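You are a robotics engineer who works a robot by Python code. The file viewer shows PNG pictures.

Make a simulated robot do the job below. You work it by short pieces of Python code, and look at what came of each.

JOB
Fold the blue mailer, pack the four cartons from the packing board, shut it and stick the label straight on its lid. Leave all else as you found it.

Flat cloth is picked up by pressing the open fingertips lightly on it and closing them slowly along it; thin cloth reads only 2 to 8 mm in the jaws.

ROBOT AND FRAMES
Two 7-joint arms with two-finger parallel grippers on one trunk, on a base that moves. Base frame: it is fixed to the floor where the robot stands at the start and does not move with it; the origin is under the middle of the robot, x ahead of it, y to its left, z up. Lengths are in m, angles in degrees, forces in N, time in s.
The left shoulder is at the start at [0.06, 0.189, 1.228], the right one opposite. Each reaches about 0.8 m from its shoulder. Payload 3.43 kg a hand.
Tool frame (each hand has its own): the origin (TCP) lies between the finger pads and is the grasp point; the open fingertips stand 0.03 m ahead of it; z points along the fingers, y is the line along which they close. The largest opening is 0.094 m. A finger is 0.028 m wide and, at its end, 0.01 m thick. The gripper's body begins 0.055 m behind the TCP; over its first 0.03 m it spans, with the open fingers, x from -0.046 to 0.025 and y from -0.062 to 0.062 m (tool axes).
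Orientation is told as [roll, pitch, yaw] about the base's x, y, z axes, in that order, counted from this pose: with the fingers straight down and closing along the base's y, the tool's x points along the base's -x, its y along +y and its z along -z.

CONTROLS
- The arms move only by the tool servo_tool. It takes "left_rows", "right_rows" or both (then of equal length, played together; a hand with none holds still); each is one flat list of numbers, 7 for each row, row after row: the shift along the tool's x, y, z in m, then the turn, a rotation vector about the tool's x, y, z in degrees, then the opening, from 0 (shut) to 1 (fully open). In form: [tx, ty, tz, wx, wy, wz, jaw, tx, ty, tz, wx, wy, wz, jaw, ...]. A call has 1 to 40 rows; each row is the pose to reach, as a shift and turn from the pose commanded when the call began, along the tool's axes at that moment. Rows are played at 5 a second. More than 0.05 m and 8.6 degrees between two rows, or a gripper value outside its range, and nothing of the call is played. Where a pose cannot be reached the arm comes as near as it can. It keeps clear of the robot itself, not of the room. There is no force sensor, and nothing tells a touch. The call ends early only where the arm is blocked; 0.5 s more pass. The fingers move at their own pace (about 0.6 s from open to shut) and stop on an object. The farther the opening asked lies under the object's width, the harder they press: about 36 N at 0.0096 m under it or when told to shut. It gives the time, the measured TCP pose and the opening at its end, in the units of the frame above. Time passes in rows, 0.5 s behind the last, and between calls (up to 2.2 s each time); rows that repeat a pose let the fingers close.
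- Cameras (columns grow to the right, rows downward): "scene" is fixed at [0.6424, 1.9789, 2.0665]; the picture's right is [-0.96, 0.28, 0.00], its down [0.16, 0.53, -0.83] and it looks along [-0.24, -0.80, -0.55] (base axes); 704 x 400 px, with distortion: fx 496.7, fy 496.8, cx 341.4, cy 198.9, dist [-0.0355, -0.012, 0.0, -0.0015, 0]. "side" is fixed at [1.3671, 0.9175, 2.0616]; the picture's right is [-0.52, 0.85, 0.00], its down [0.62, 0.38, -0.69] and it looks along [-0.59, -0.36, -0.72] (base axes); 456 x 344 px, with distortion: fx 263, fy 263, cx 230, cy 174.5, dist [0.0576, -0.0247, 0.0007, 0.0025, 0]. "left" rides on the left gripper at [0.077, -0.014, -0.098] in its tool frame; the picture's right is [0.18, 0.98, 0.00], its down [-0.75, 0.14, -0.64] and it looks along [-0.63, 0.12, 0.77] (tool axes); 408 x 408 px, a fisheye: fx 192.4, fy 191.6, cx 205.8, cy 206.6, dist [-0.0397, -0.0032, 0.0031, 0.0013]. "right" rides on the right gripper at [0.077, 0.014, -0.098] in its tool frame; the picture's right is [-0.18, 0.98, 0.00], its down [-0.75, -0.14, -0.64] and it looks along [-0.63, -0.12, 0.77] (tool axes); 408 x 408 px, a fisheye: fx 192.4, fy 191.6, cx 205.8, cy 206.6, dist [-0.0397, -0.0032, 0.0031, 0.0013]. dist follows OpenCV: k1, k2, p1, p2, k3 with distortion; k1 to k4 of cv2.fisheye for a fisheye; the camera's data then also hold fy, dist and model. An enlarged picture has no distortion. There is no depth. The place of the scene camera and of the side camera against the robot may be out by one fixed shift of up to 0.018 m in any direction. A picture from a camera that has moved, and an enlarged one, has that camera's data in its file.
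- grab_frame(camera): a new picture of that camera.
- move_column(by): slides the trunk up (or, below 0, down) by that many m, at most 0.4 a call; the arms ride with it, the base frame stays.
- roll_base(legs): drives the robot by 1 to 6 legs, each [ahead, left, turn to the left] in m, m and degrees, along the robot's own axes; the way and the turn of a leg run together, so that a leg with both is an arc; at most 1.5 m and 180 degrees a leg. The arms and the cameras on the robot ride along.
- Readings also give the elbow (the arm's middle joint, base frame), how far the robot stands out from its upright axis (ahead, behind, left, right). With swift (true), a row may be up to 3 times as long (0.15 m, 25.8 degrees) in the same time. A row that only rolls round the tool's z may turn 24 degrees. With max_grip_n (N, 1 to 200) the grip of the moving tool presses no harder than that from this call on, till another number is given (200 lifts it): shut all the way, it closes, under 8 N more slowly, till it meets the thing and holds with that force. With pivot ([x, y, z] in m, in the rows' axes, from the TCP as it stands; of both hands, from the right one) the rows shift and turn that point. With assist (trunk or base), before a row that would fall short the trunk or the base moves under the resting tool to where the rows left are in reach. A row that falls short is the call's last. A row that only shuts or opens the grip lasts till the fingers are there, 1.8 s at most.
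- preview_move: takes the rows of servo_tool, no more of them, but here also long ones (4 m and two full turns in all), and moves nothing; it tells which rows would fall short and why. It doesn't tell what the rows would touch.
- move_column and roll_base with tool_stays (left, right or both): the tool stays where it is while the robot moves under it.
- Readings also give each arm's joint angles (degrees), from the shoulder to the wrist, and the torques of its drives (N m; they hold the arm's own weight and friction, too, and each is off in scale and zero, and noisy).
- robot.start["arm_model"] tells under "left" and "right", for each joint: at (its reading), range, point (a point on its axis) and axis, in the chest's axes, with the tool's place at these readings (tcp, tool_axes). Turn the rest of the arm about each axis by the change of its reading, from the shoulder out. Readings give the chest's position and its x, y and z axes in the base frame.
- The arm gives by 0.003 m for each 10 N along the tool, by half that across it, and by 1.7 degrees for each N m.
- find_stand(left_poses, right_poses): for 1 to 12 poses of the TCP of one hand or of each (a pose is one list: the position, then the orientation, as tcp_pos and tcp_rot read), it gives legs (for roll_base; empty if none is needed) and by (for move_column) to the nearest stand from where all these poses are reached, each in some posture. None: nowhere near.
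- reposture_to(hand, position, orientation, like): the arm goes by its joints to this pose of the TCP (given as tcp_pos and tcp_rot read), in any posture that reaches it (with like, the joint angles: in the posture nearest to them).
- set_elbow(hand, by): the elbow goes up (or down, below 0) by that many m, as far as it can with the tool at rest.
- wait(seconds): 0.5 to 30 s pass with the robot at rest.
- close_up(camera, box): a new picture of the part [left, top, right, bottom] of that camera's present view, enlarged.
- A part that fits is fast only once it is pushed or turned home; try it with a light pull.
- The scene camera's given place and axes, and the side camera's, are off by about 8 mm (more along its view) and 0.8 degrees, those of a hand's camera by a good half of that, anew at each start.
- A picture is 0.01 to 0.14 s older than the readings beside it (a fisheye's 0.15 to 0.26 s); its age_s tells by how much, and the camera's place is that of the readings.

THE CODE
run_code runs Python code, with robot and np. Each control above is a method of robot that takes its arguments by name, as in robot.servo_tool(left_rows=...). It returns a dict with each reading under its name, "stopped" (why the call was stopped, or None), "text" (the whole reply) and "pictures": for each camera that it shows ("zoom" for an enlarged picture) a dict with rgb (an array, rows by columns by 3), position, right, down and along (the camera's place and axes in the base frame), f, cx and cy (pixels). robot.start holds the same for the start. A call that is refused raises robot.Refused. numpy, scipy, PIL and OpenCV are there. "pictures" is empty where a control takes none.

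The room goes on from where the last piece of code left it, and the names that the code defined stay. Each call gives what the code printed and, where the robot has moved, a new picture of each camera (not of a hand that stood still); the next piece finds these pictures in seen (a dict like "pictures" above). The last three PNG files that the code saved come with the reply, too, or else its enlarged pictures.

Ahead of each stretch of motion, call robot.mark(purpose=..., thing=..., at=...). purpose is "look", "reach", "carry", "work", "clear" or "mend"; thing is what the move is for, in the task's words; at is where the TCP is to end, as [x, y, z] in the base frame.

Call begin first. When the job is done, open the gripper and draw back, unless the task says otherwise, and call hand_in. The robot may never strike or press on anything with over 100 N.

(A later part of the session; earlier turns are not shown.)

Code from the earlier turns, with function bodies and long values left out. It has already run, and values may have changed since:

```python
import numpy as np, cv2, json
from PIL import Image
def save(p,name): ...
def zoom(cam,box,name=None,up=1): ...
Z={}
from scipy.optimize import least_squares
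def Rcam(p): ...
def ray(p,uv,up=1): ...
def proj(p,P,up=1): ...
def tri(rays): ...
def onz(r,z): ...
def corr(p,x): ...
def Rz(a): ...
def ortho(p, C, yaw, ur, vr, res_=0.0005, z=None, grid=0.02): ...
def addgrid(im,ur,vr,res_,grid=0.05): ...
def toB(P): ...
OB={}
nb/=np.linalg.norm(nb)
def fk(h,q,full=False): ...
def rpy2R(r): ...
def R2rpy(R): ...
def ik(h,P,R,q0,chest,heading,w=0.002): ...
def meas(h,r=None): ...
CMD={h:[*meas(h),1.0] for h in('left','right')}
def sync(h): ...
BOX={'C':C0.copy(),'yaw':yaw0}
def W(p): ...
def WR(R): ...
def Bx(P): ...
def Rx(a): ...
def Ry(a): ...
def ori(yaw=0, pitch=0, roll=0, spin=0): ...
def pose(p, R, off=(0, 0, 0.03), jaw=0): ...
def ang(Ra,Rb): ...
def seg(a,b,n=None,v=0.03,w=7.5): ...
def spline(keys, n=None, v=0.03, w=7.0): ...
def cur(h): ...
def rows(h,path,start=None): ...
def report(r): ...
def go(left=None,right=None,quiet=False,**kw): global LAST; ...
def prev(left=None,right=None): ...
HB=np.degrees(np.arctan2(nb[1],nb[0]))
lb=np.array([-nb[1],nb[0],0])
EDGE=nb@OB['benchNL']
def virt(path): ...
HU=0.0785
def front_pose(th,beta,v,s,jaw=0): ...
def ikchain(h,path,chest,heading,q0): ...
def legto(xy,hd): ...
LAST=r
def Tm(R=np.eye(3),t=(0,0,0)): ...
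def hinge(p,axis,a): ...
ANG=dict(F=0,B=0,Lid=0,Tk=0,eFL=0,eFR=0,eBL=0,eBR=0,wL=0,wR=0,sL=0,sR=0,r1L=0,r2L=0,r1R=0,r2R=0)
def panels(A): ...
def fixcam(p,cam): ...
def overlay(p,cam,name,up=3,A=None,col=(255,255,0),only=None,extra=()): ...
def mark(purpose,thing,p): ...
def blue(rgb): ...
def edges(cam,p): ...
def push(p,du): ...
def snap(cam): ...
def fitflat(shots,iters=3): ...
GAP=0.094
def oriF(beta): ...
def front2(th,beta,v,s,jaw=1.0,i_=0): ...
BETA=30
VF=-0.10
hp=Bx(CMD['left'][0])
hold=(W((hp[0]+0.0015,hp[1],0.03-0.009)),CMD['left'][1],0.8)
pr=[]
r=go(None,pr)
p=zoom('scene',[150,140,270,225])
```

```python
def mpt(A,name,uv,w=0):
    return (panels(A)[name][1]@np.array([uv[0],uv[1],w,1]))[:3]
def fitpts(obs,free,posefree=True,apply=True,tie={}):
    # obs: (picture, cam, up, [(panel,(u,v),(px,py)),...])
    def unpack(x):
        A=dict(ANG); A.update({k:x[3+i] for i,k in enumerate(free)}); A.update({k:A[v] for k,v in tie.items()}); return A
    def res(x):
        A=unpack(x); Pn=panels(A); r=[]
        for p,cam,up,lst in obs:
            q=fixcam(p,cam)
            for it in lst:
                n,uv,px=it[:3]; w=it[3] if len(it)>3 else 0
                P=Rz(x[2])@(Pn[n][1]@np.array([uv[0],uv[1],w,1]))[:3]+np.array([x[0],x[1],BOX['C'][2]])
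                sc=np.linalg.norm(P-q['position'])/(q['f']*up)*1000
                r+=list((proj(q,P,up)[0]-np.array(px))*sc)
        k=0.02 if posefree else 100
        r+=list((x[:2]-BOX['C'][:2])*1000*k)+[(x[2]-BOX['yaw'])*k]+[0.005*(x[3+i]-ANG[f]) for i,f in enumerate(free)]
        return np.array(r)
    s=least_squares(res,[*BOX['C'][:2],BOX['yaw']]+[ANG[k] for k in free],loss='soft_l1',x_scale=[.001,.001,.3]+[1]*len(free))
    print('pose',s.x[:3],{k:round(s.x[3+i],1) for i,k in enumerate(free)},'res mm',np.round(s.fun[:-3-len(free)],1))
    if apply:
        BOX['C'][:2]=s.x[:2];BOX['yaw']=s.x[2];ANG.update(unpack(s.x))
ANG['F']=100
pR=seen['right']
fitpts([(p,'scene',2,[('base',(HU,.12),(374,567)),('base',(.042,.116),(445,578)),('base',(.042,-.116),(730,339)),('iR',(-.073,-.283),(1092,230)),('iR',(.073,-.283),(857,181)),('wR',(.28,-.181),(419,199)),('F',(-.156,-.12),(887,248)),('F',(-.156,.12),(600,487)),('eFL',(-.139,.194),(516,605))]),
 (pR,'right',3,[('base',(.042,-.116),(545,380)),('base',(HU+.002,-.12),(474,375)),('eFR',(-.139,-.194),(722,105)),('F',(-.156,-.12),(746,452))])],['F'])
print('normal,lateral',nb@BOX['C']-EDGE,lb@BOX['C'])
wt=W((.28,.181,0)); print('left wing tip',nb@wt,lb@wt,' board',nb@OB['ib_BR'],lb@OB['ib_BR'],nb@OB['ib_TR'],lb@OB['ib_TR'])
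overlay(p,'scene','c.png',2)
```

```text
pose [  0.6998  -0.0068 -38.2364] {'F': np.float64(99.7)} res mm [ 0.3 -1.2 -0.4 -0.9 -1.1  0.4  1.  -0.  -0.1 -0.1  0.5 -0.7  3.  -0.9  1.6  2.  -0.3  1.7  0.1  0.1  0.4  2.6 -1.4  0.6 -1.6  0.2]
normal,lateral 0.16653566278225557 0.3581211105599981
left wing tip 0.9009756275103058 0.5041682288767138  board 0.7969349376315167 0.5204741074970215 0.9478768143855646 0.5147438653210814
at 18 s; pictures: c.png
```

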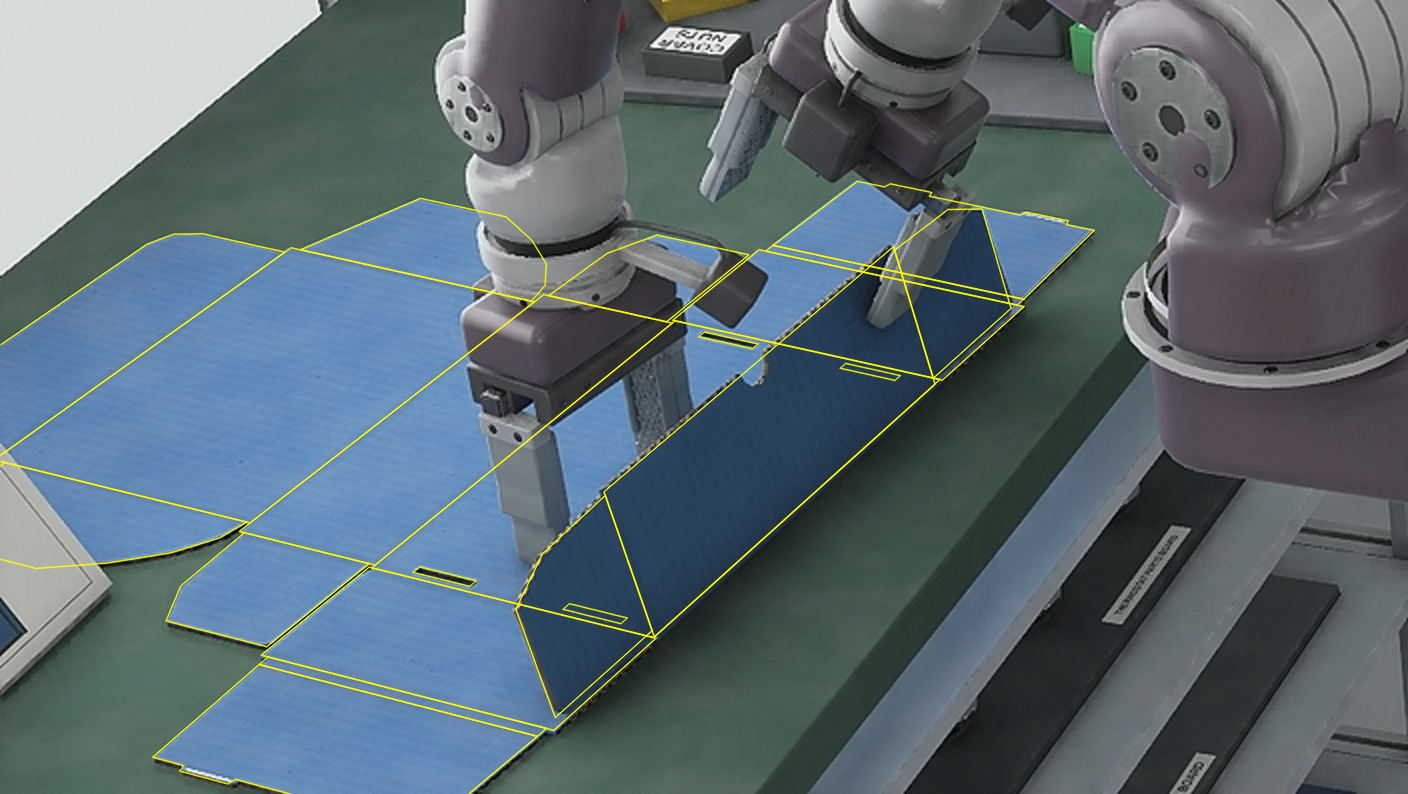

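```python
TGT={'C':nb*(EDGE+0.062)+lb*0.35+np.array([0,0,BOX['C'][2]]),'yaw':HB}
class inbox:
    def __init__(s,b): s.b=b
    def __enter__(s): s.o={'C':BOX['C'].copy(),'yaw':BOX['yaw']}; BOX.update({'C':s.b['C'].copy(),'yaw':s.b['yaw']})
    def __exit__(s,*a): BOX.update(s.o)
# hand model: boxes in tool axes
def handboxes(jaw):
    g=jaw*GAP/2; B=[]
    for s in(1,-1):
        B.append(('tip',(-.014,.014),tuple(sorted((s*g,s*(g+.010)))),(.005,.03)))
        B.append(('fing',(-.015,.015),tuple(sorted((s*g,s*(g+.015)))),(-.055,.005)))
    B.append(('body',(-.025,.025),(-.052,.052),(-.105,-.053)))
    B.append(('gbox',(-.046,-.025),(-.022,.022),(-.105,-.06)))
    B.append(('wrist',(-.04,.04),(-.04,.04),(-.25,-.105)))
    B.append(('cam',(.058,.105),(-.035,.035),(-.128,-.082)))
    return B
def panelpts(A,step=0.004):
    out={}
    for n,(poly,T) in panels(A).items():
        if n.startswith('slot'): continue
        fl=(np.c_[poly,np.ones(len(poly))]@np.linalg.inv(T).T)[:,:2]
        lo=fl.min(0);hi=fl.max(0); g=np.array([(a,b) for a in np.arange(lo[0],hi[0],step*2) for b in np.arange(lo[1],hi[1],step*2)])
        c=fl.astype(np.float32); g=np.array([x for x in g if cv2.pointPolygonTest(c,(float(x[0]),float(x[1])),False)>=0]).reshape(-1,2)
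        e=np.vstack([np.linspace(a,b,int(np.linalg.norm(b-a)/step)+2) for a,b in zip(fl,np.roll(fl,-1,0))])
        g=np.vstack([g,e]); out[n]=(np.c_[g,np.full(len(g),-0.0015),np.ones(len(g))]@T.T)[:,:3]
    return out
def clear(ps,A,lim=0.006,TB=None):
    P,R,j=ps; res_={}
    for n,X in panelpts(A).items():
        if TB is not None: X=X@TB[:3,:3].T+TB[:3,3]
        L=(X@Rz(BOX['yaw']).T+BOX['C']-P)@R
        for nm,bx,by,bz in handboxes(j):
            c=np.array([np.mean(bx),np.mean(by),np.mean(bz)]);h=np.array([np.ptp(bx),np.ptp(by),np.ptp(bz)])/2
            q=np.abs(L-c)-h; d=(np.linalg.norm(np.maximum(q,0),axis=1)+np.minimum(q.max(1),0)).min()-0.0015
            if d<lim: res_[n+'/'+nm]=min(round(float(d)*1000,1),res_.get(n+'/'+nm,99))
    for nm,bx,by,bz in handboxes(j):
        z=min((P+R@np.array([a,b,c]))[2] for a in bx for b in by for c in bz)-(BOX['C'][2]-0.003)
        if z<lim: res_['table/'+nm]=round(float(z)*1000,1)
    return res_
def oriL(pitch,yaw=0): return ori(-90+yaw,pitch)     # left hand, pointing right and down
def oriR(pitch,yaw=0): return ori(90-yaw,pitch)
VP=-0.04
k1=front2(72,22,-0.095,0.028,jaw=0.9)
k2=pose((-0.088,VP,0.035),oriF(10),jaw=0.55)
pr=seg(cur('right'),k1,4)+seg(k1,k2,7)
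with inbox(TGT): lw=pose((-0.105,0.20,0.11),oriL(40),jaw=0)
up=(CMD['left'][0]+np.array([0,0,0.02]),CMD['left'][1],0.8)
pl=[cur('left')]*2+spline([cur('left'),up,pose((-0.02,0.11,0.10),ori(-30,12),jaw=0.5),lw],w=8)
print(len(pl),len(pr),prev(pl,pr))
for x in pl[3::2]: print(clear(x,{**ANG,'F':80}),end=' ')
print(clear(k2,{**ANG,'F':70}),clear(k2,{**ANG,'F':90}))
```

```text
15 11 every row is in reach
{} {} {} {} {} {} {} {}
at 18 s; pictures: scene, side
```

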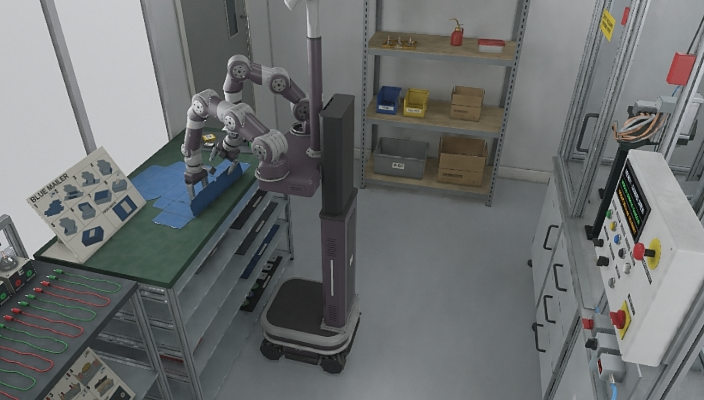

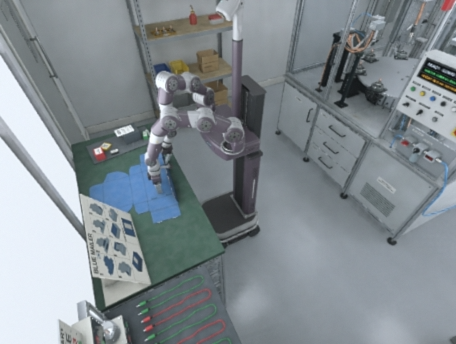

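```python
pl=[cur('left')]+pl
pr=seg(cur('right'),k1,4)+seg(k1,k2,9)
mark('reach','blue mailer: front wall, to pinch it',k2)
r=go(pl,pr)
p=zoom('scene',[150,140,270,225]); overlay(p,'scene','c.png',2,A={**ANG,'F':80})
overlay(snap('right'),'right','a.png',A={**ANG,'F':80}); overlay(snap('left'),'left','b.png',A={**ANG,'F':80})
```

```text
left tip(B) [-0.2324  0.1637  0.1088] err mm [-1.4 -1.7 -1.2] deg 0.2 gap 0.0 q [39.6, 4.8, 63.3, 101.2, 43.0, 47.3, -169.0] tq [0.41, -6.32, -6.12, -0.57, 0.15, 0.85, -0.2]
right tip(B) [-0.0888 -0.0392  0.0346] err mm [-0.7  0.7 -0.3] deg 0.3 gap 0.0519 q [-32.0, 53.4, -2.6, 123.9, 66.5, -6.6, -118.3] tq [0.09, -12.8, -6.66, -1.24, -0.07, -0.15, 0.01]
t 22.6 stopped None chest [0.2898, 0.2332, 1.2277] [0.2876, 0.2308, -32.0]
at 23 s; pictures: scene, right, left, side, c.png, a.png, b.png
```

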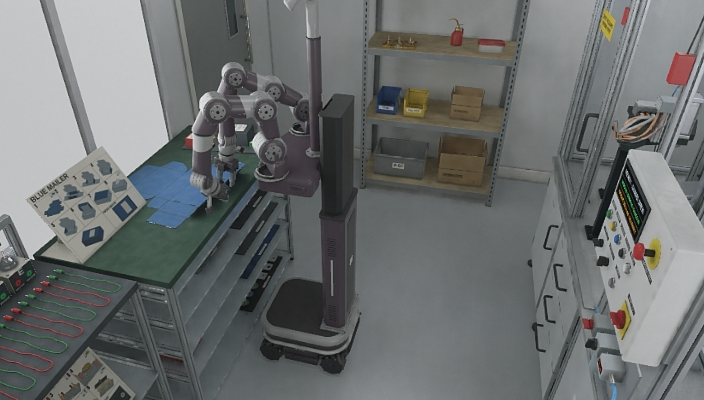

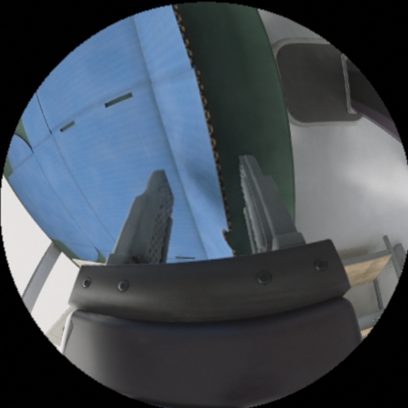

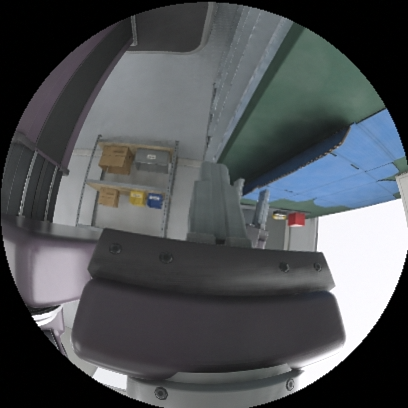

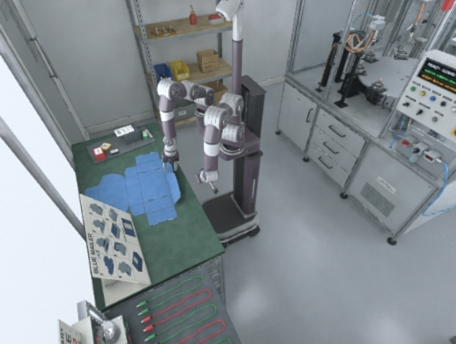

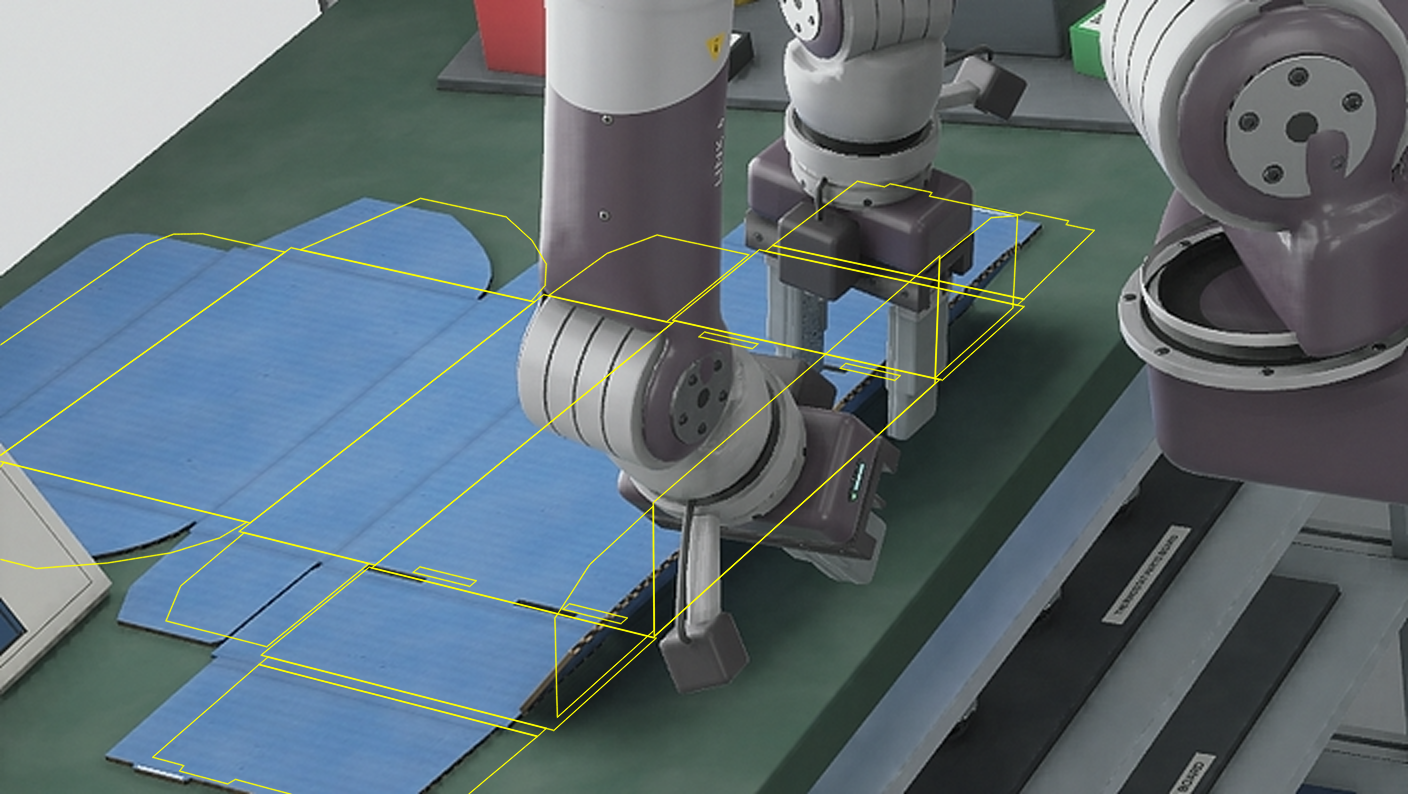

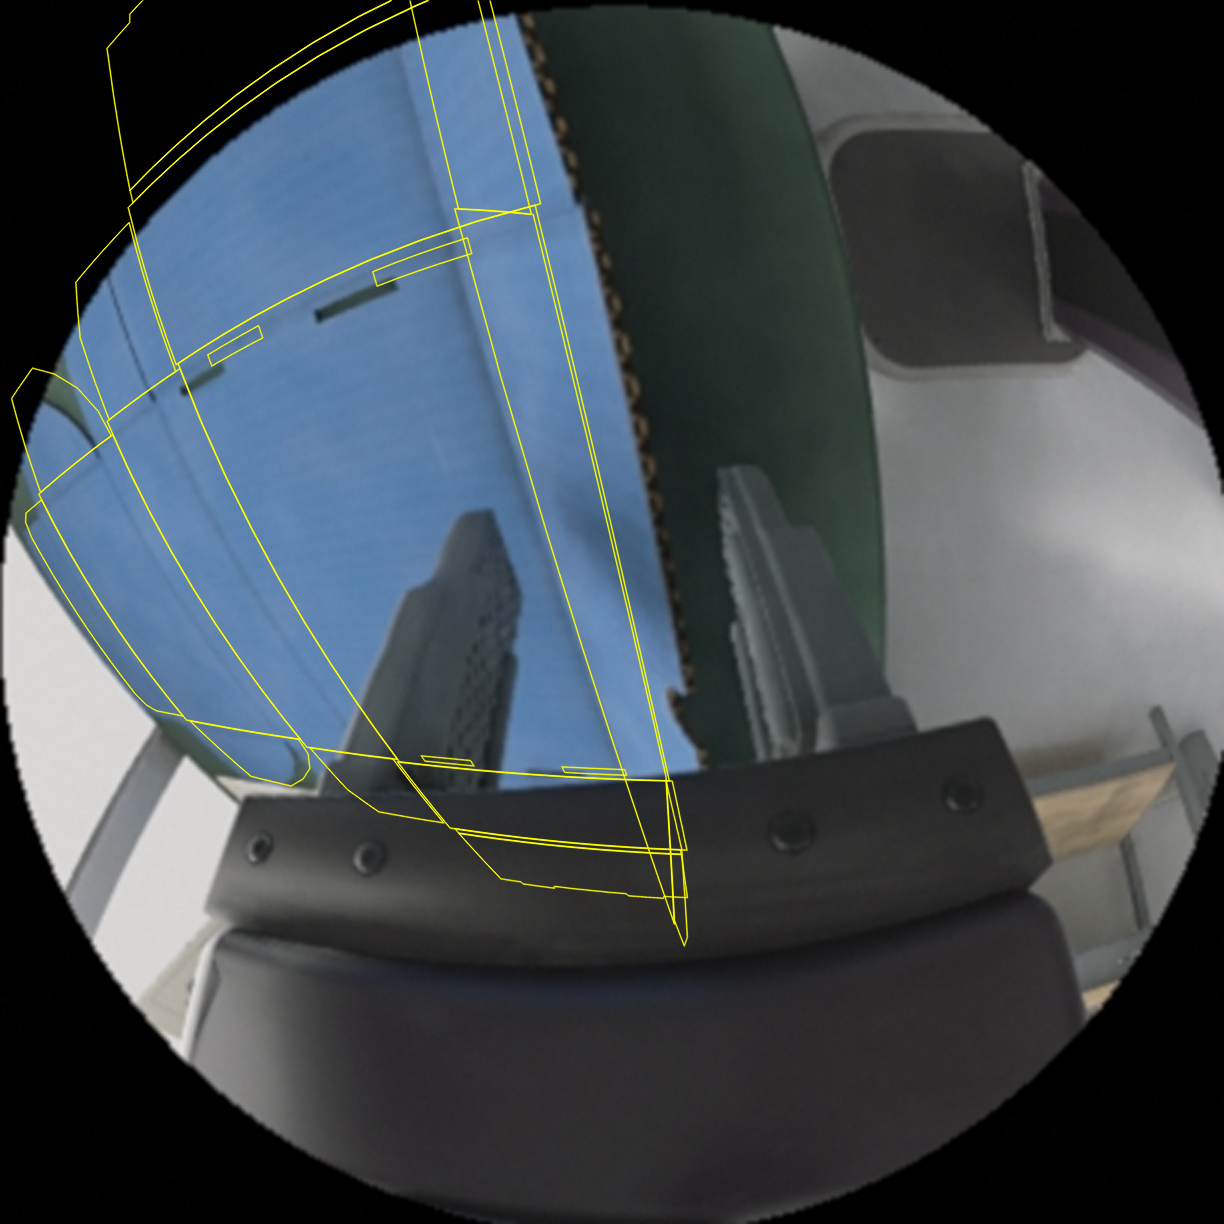

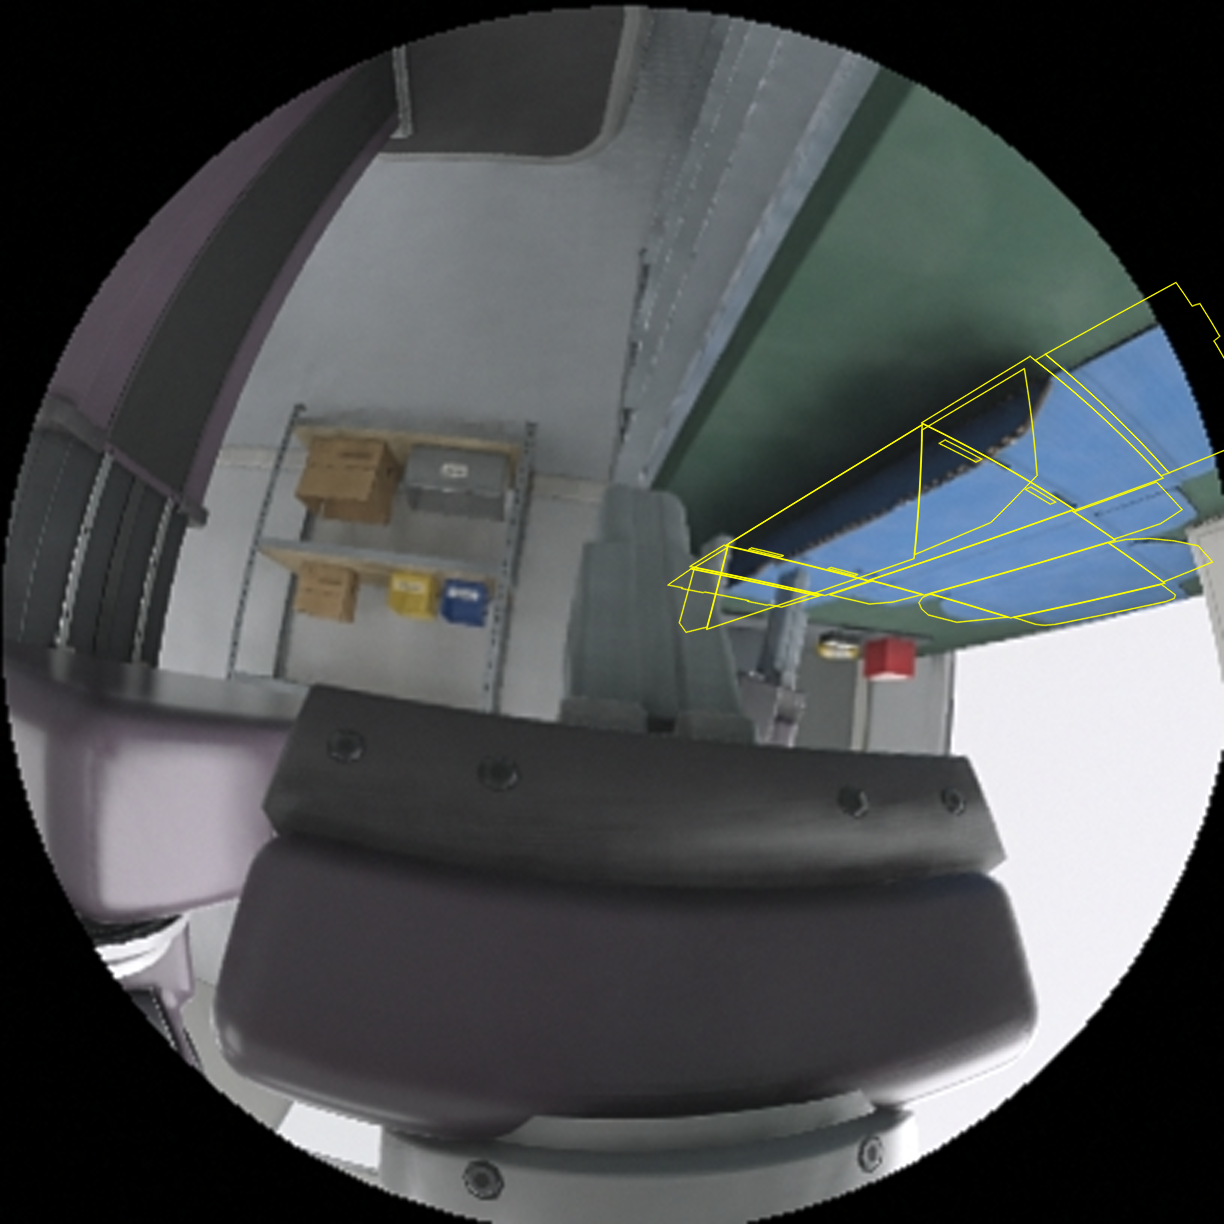

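```python
pR=snap('right'); pL=snap('left'); ANG['F']=50
fitpts([(p,'scene',2,[('base',(HU+.002,.12),(322,564)),('base',(.042,.116),(398,573)),('base',(-.042,.116),(547,608)),('iL',(.073,.283),(107,755)),('wR',(.28,-.181),(365,198)),('wR',(.225,-.181),(451,213)),('Lid',(.157,-.112),(487,293)),('Lid',(.157,.112),(195,523))]),
 (pR,'right',3,[('base',(.042,-.116),(202,381)),('base',(-.042,-.116),(356,301)),('base',(HU+.002,-.12),(154,402)),('F',(-.156,-.12),(583,208)),('F',(-.156,-.011),(678,690))]),
 (pL,'left',3,[('eFL',(-.082,.194),(1053,374)),('eFL',(-.139,.194),(1030,421))])],['F'])
print('normal,lateral',nb@BOX['C']-EDGE,lb@BOX['C'])
wt=W((.28,.181,0)); print('left wing tip',nb@wt,lb@wt)
overlay(p,'scene','c.png',2);overlay(pR,'right','a.png')
p2=zoom('scene',[15,135,235,300]); 
Image.fromarray(np.abs(p2['rgb'].astype(int)-Z['s_ib']['rgb']).clip(0,255).astype(np.uint8)*2).resize((1408,794)).save('b.png')
```

```text
pose [  0.7223  -0.0171 -37.3166] {'F': np.float64(48.1)} res mm [ 0.4 -1.  -0.8  0.3  0.4  0.5 -0.5  0.4  0.7 -0.2  0.8  1.4 -2.6  3.7  2.6 -0.5 -0.3  0.5 -0.8  0.8  0.2  0.4 -0.4 -0.2  1.6  0.1  0.4  3.8 -2.1  4.1]
normal,lateral 0.19111915094022253 0.3610613475708207
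left wing tip 0.9231760133872384 0.5119010033353211
at 23 s; pictures: c.png, a.png, b.png
```

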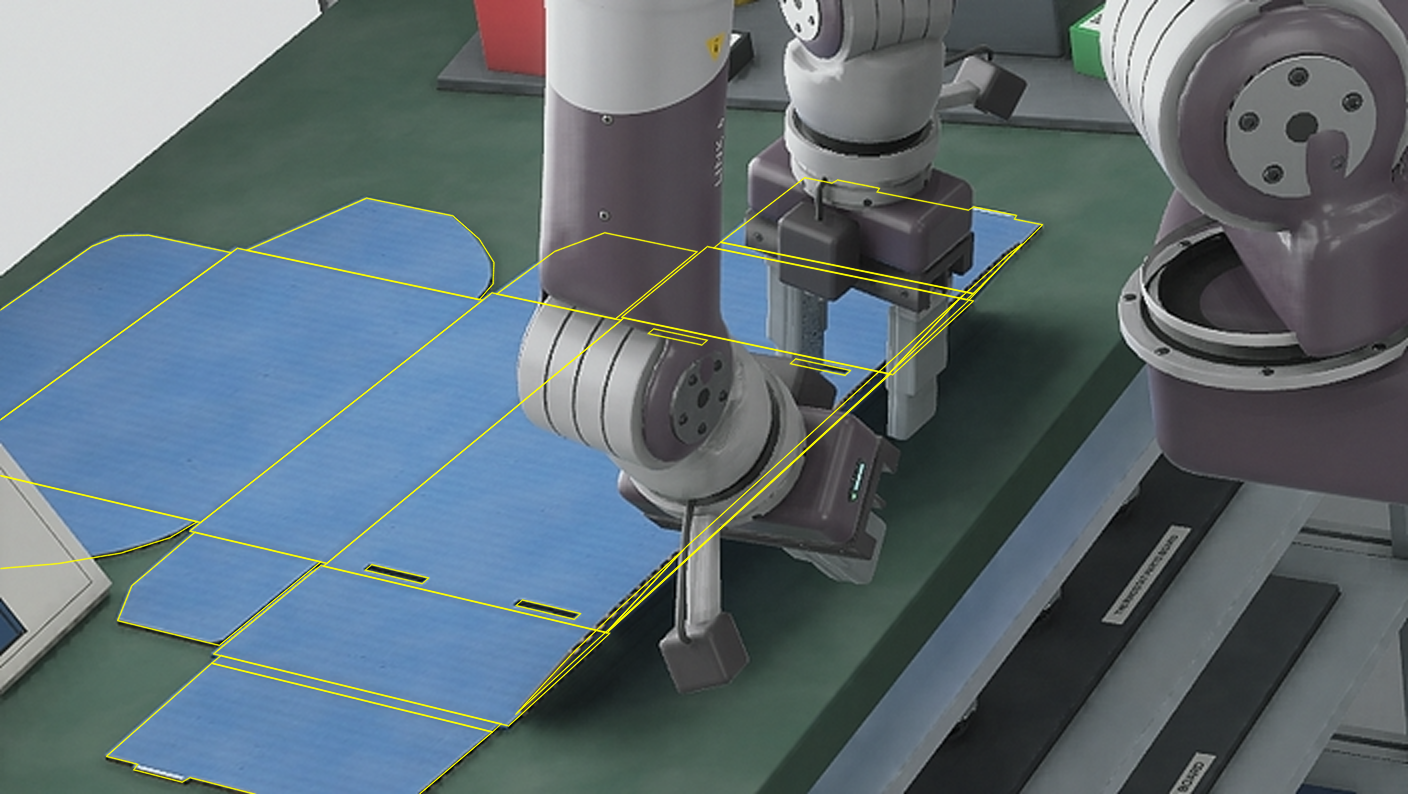

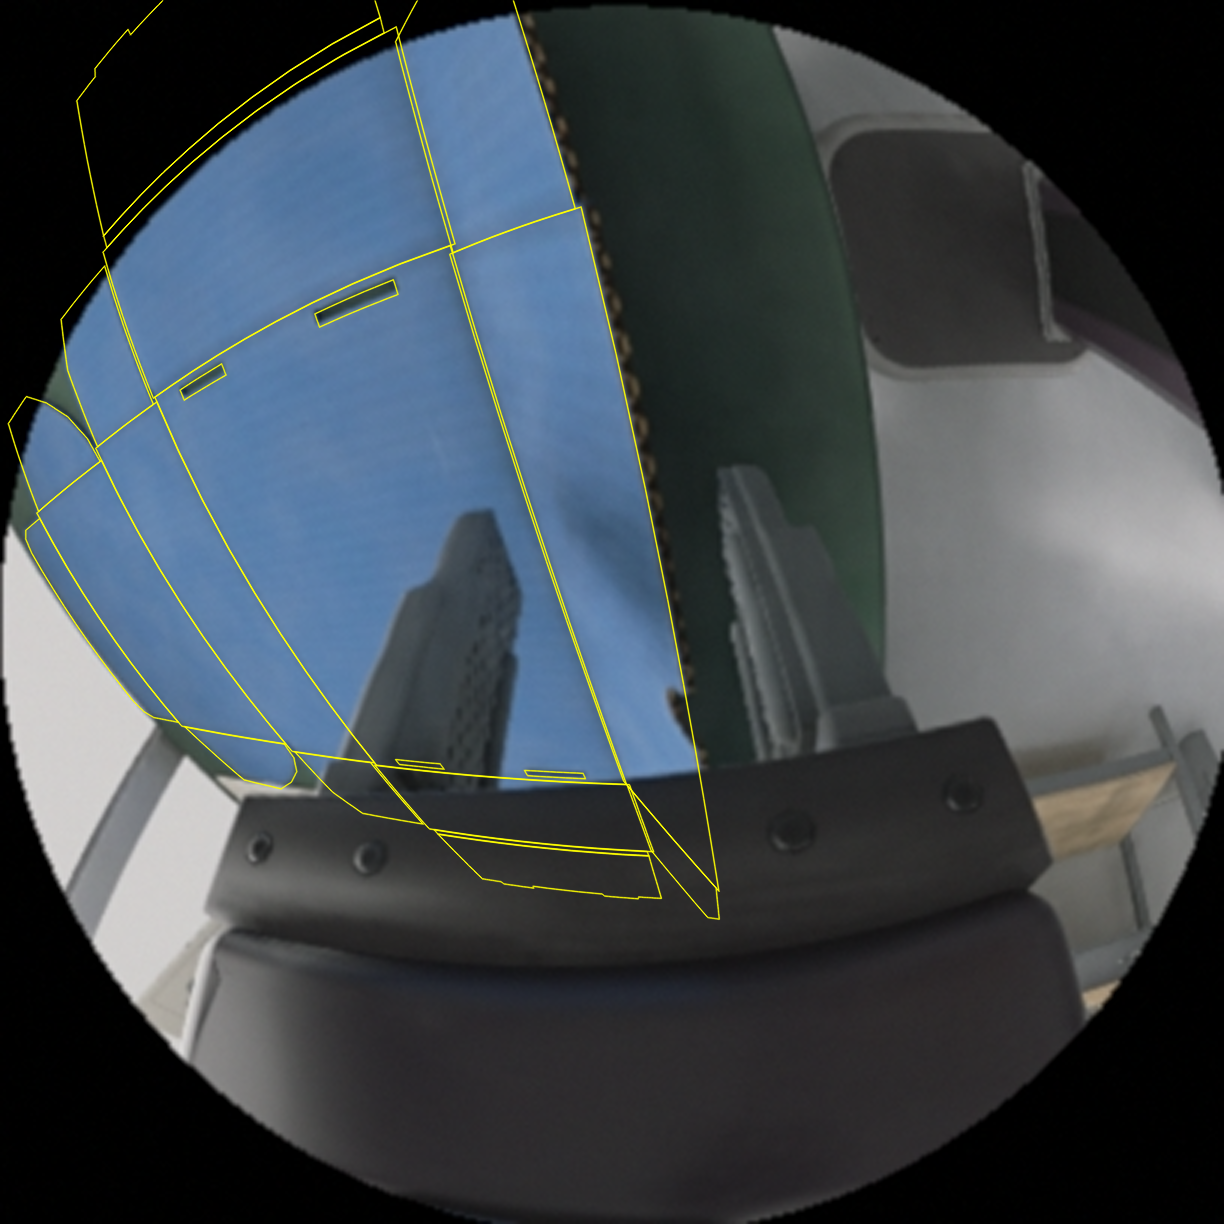

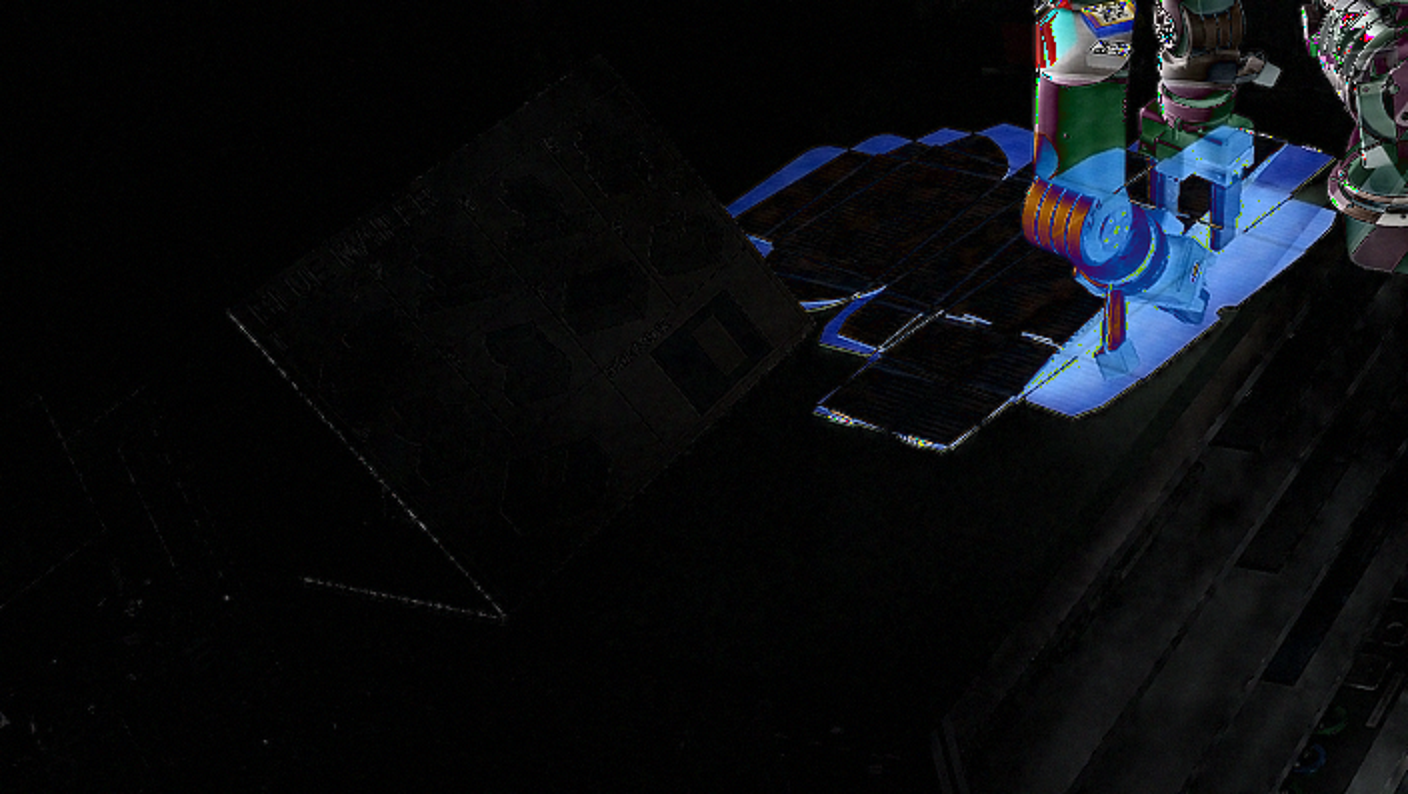

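```python
CH=np.array([0.2898,0.2322,1.228]); HD=-32.0
def frame(z,y):
    z=np.array(z,float);z/=np.linalg.norm(z);y=np.array(y,float);y-=z*(y@z);y/=np.linalg.norm(y);return np.stack([np.cross(y,z),y,z],1)
def wallpinch(th,v,r,tilt,jaw=0):
    a=np.radians(th);t=np.radians(tilt); d=np.array([-np.cos(a),0,np.sin(a)]); n=np.array([-np.sin(a),0,-np.cos(a)])
    R=frame(-d*np.cos(t)+np.array([0,1,0])*np.sin(t),n)
    return pose(np.array([-HU,v,-0.0015])+d*r,R,jaw=jaw)
def blend(b0,b1,t): return {'C':b0['C']+(b1['C']-b0['C'])*t,'yaw':b0['yaw']+(b1['yaw']-b0['yaw'])*t}
B0={'C':BOX['C'].copy(),'yaw':BOX['yaw']}
path=[]
for th in np.arange(50,151,7.):
    with inbox(blend(B0,TGT,np.clip((th-60)/70,0,1))): path.append(wallpinch(th,-0.03,0.043,28))
for (q,ep,er),th in zip(ikchain('right',path,CH,HD,LAST['right_joint angles']),np.arange(50,151,7.)): print(th,np.round(q),round(ep,4),round(er,1))
print(prev(None,seg(cur('right'),path[0],4)+path))
with inbox(TGT):
    for th in(140,145,150): print(th,clear(wallpinch(th,-0.03,0.043,28),{**ANG,'F':th},0.012))
def lidpinch(B,Lid,rl,v,yaw,cam=1,jaw=0):
    T=panels({**ANG,'B':B,'Lid':Lid})['Lid'][1]; y=np.radians(yaw)
    R=T[:3,:3]@frame((np.sin(y),-np.cos(y),0),(0,0,cam))
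    return pose((T@np.array([0.157+rl,v,-0.0015,1]))[:3],R,jaw=jaw)
with inbox(TGT):
  for cam in(1,-1):
    ks=[lidpinch(B,L,0.05,0.10,5,cam) for B,L in((25,-15),(45,-10),(70,-10),(90,-10),(120,-25),(145,-40))]
    print('cam',cam,Rz(HB).T@ks[0][1][:,0])
    for q0 in([15,80,10,50,-90,-100,60],[15,80,10,50,-90,-100,-60]):
        for (q,ep,er) in ikchain('left',ks,CH,HD,q0): print(np.round(q),round(ep,4),round(er,1))
        print()
```

```text
50.0 [-25.  61.  16. 131.  -7. -74. -65.] 0.0 0.0
57.0 [-22.  57.  12. 131. -13. -62. -61.] 0.0 0.0
64.0 [-19.  55.   9. 132. -20. -52. -55.] 0.0 0.0
71.0 [-17.  54.   6. 132. -29. -43. -47.] 0.0 0.0
78.0 [-15.  54.   3. 131. -41. -36. -35.] 0.0 0.0
85.0 [-13.  55.  -0. 130. -58. -30. -18.] 0.0 0.0
92.0 [-12.  57.  -4. 128. -78. -28.   3.] 0.0 0.0
99.0 [-11.  59.  -7. 125. -98. -30.  24.] 0.0 0.0
106.0 [ -10.   62.   -8.  121. -114.  -34.   41.] 0.0 0.0
113.0 [  -9.   65.   -9.  117. -125.  -40.   53.] 0.0 0.0
120.0 [  -8.   69.  -10.  112. -133.  -46.   62.] 0.0 0.0
127.0 [  -8.   73.  -11.  107. -138.  -53.   69.] 0.0 0.0
134.0 [  -8.   77.  -12.  100. -142.  -61.   75.] 0.0 0.0
141.0 [  -7.   83.  -13.   92. -144.  -70.   81.] 0.0 0.0
148.0 [  -7.   90.  -14.   83. -146.  -79.   87.] 0.0 0.0
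every row is in reach
140 {'F/tip': -1.5, 'F/fing': -1.5}
145 {'base/tip': 11.7, 'F/tip': -1.5, 'F/fing': -1.5}
150 {'base/tip': 8.7, 'base/body': 6.5, 'F/tip': -1.5, 'F/fing': -1.5, 'table/tip': 11.1, 'table/body': 8.7}
cam 1 [0.9811 0.0872 0.173 ]
[ 18. 123. -12.  20. -97. -98. -50.] 0.006 1.8
[  18.  137.  -24.    4.  -93. -105.  -62.] 0.0053 1.5
[  18.  136.  -24.    4.  -92. -113.  -86.] 0.0301 7.5
[  18.  138.  -24.    4.  -92. -113. -107.] 0.0702 6.5
[  18.  143.  -24.    4.  -93. -113. -127.] 0.1074 6.0
[  19.  147.  -24.    4.  -96. -113. -142.] 0.1185 5.4

[ 18. 123. -12.  20. -97. -98. -50.] 0.006 1.8
[  18.  137.  -24.    4.  -93. -105.  -62.] 0.0053 1.5
[  18.  136.  -24.    4.  -92. -113.  -86.] 0.0301 7.5
[  18.  138.  -24.    4.  -92. -113. -107.] 0.0702 6.5
[  18.  143.  -24.    4.  -93. -113. -127.] 0.1074 6.0
[  19.  147.  -24.    4.  -96. -113. -142.] 0.1185 5.4

cam -1 [-0.9811 -0.0872 -0.173 ]
[ 18. 123. -12.  20. -97. -98. 129.] 0.006 1.8
[  18.  137.  -24.    4.  -93. -105.  118.] 0.0053 1.5
[  18.  136.  -24.    4.  -92. -113.   94.] 0.0301 7.5
[  18.  138.  -24.    4.  -92. -113.   73.] 0.0701 6.5
[  18.  143.  -24.    4.  -93. -113.   53.] 0.1073 6.0
[  19.  147.  -24.    4.  -96. -113.   38.] 0.1184 5.4

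[  16.  131.  -24.    4. -102.  -96. -170.] 0.051 43.3
[  16.  126.  -24.    4.  -99. -104. -170.] 0.0788 63.1
[  17.  123.  -24.    4.  -91. -113. -170.] 0.116 83.6
[  17.  122.  -24.    4.  -88. -113. -170.] 0.1586 100.9
[  16.  123.  -24.    4.  -86. -113. -170.] 0.2025 116.2
[  17.  126.  -24.    4.  -84. -113. -170.] 0.2264 128.5
at 23 s; pictures: scene, side
```

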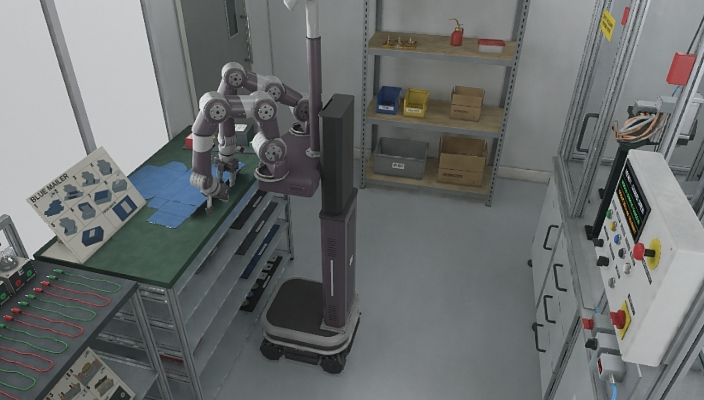

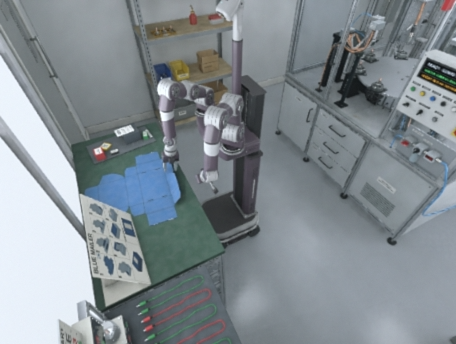

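```python
VP=-0.03; RP=0.043; TILT=28
g0=wallpinch(50,VP,RP,TILT,0.28)
pr=seg(cur('right'),g0,w=7.5)
for x in pr: print(clear(x,ANG,0.004),end=' ')
pr+=[wallpinch(50,VP,RP,TILT,0.0)]
mark('reach','blue mailer: pinch the front wall',g0)
r=go(None,pr)
overlay(snap('right'),'right','a.png')
```

```text
{} {} {} {} {} {} left tip(B) [-0.2539  0.1616  0.1087] err mm [-1.5 -1.9 -1.3] deg 0.2 gap 0.0 q [39.6, 4.9, 63.2, 101.1, 43.0, 47.3, -169.0] tq [0.37, -6.92, -6.24, -0.57, 0.23, 0.79, -0.29]
right tip(B) [-0.1061 -0.0304  0.0304] err mm [ 0.1 -0.4 -1. ] deg 0.2 gap 0.0066 q [-25.4, 37.4, 51.3, 108.9, -7.2, -64.8, -63.8] tq [0.32, -11.13, -5.79, 0.53, -0.13, -0.81, -0.01]
t 24.9 stopped None chest [0.2896, 0.2331, 1.2277] [0.2876, 0.2308, -32.0]
at 25 s; pictures: scene, right, side, a.png
```

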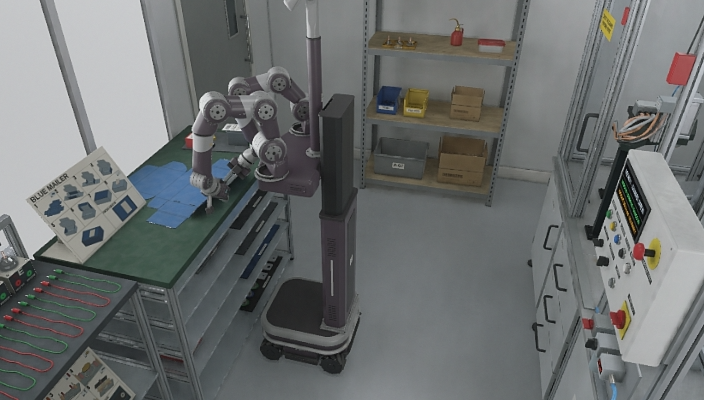

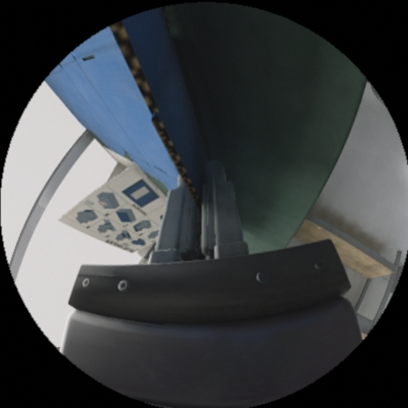

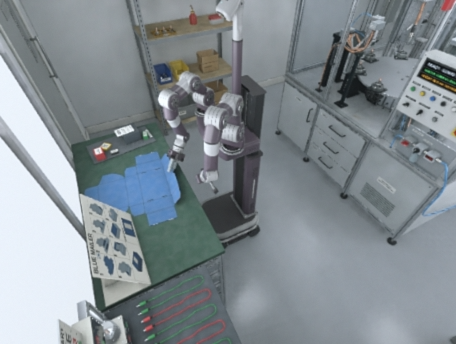

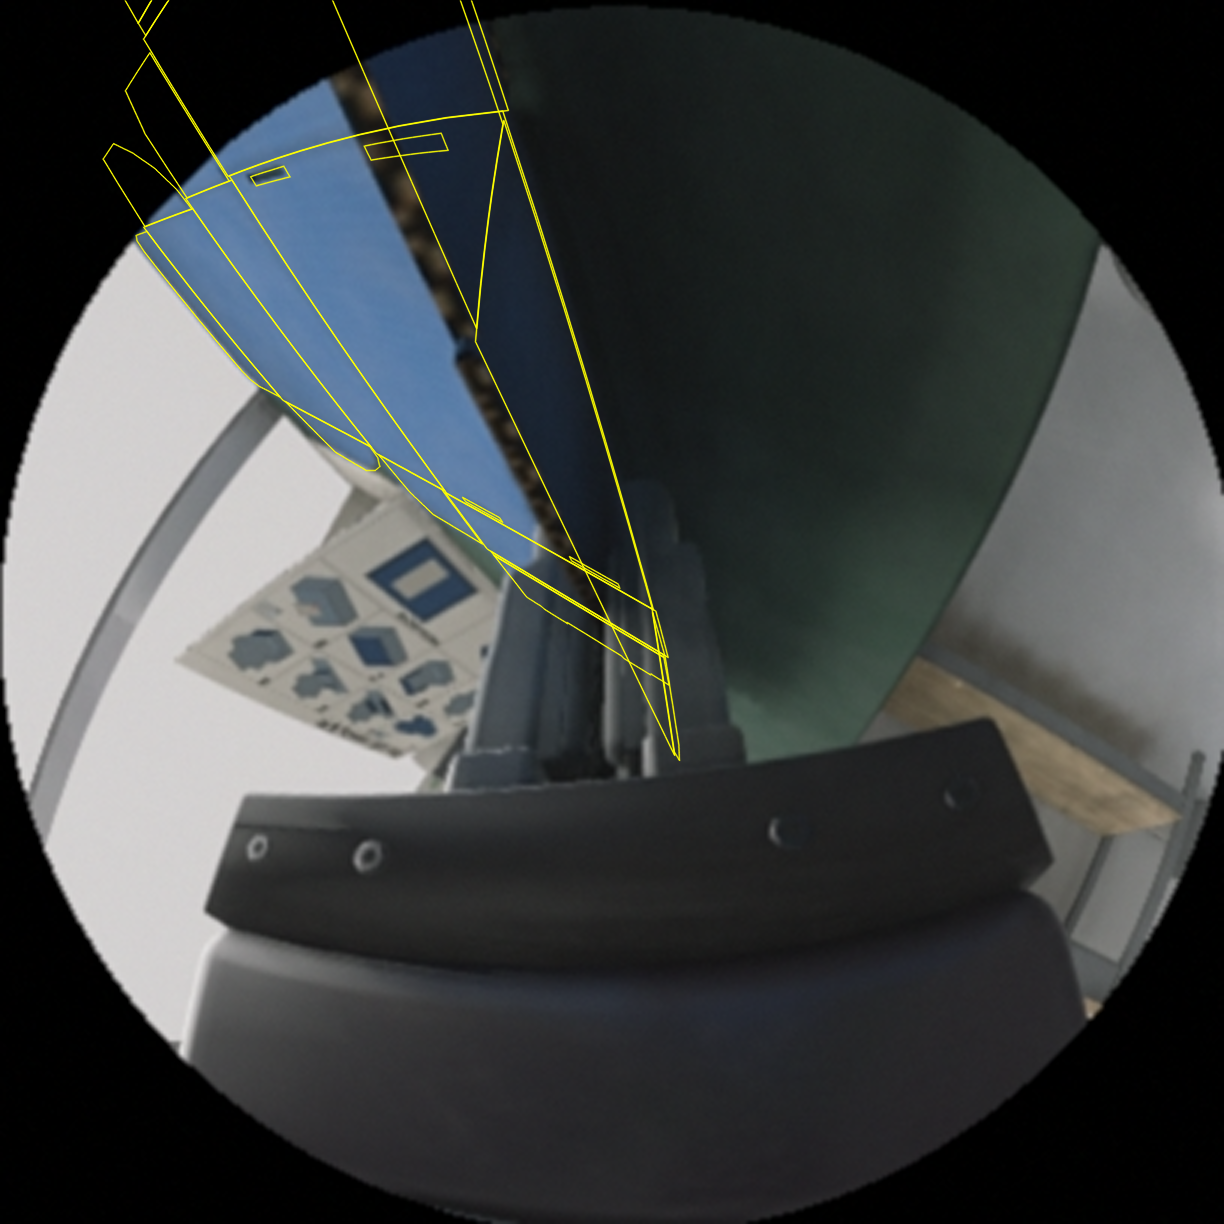

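```python
p=zoom('right',[150,140,260,270],'a.png',2.5)
p=zoom('side',[150,140,200,185],'b.png',2.5)
p=zoom('left',[215,150,310,245],'c.png',2.5)
print(robot.grab_frame(camera='right')['text'])
```

```text
taken
at 25 s; pictures: a.png, b.png, c.png
```

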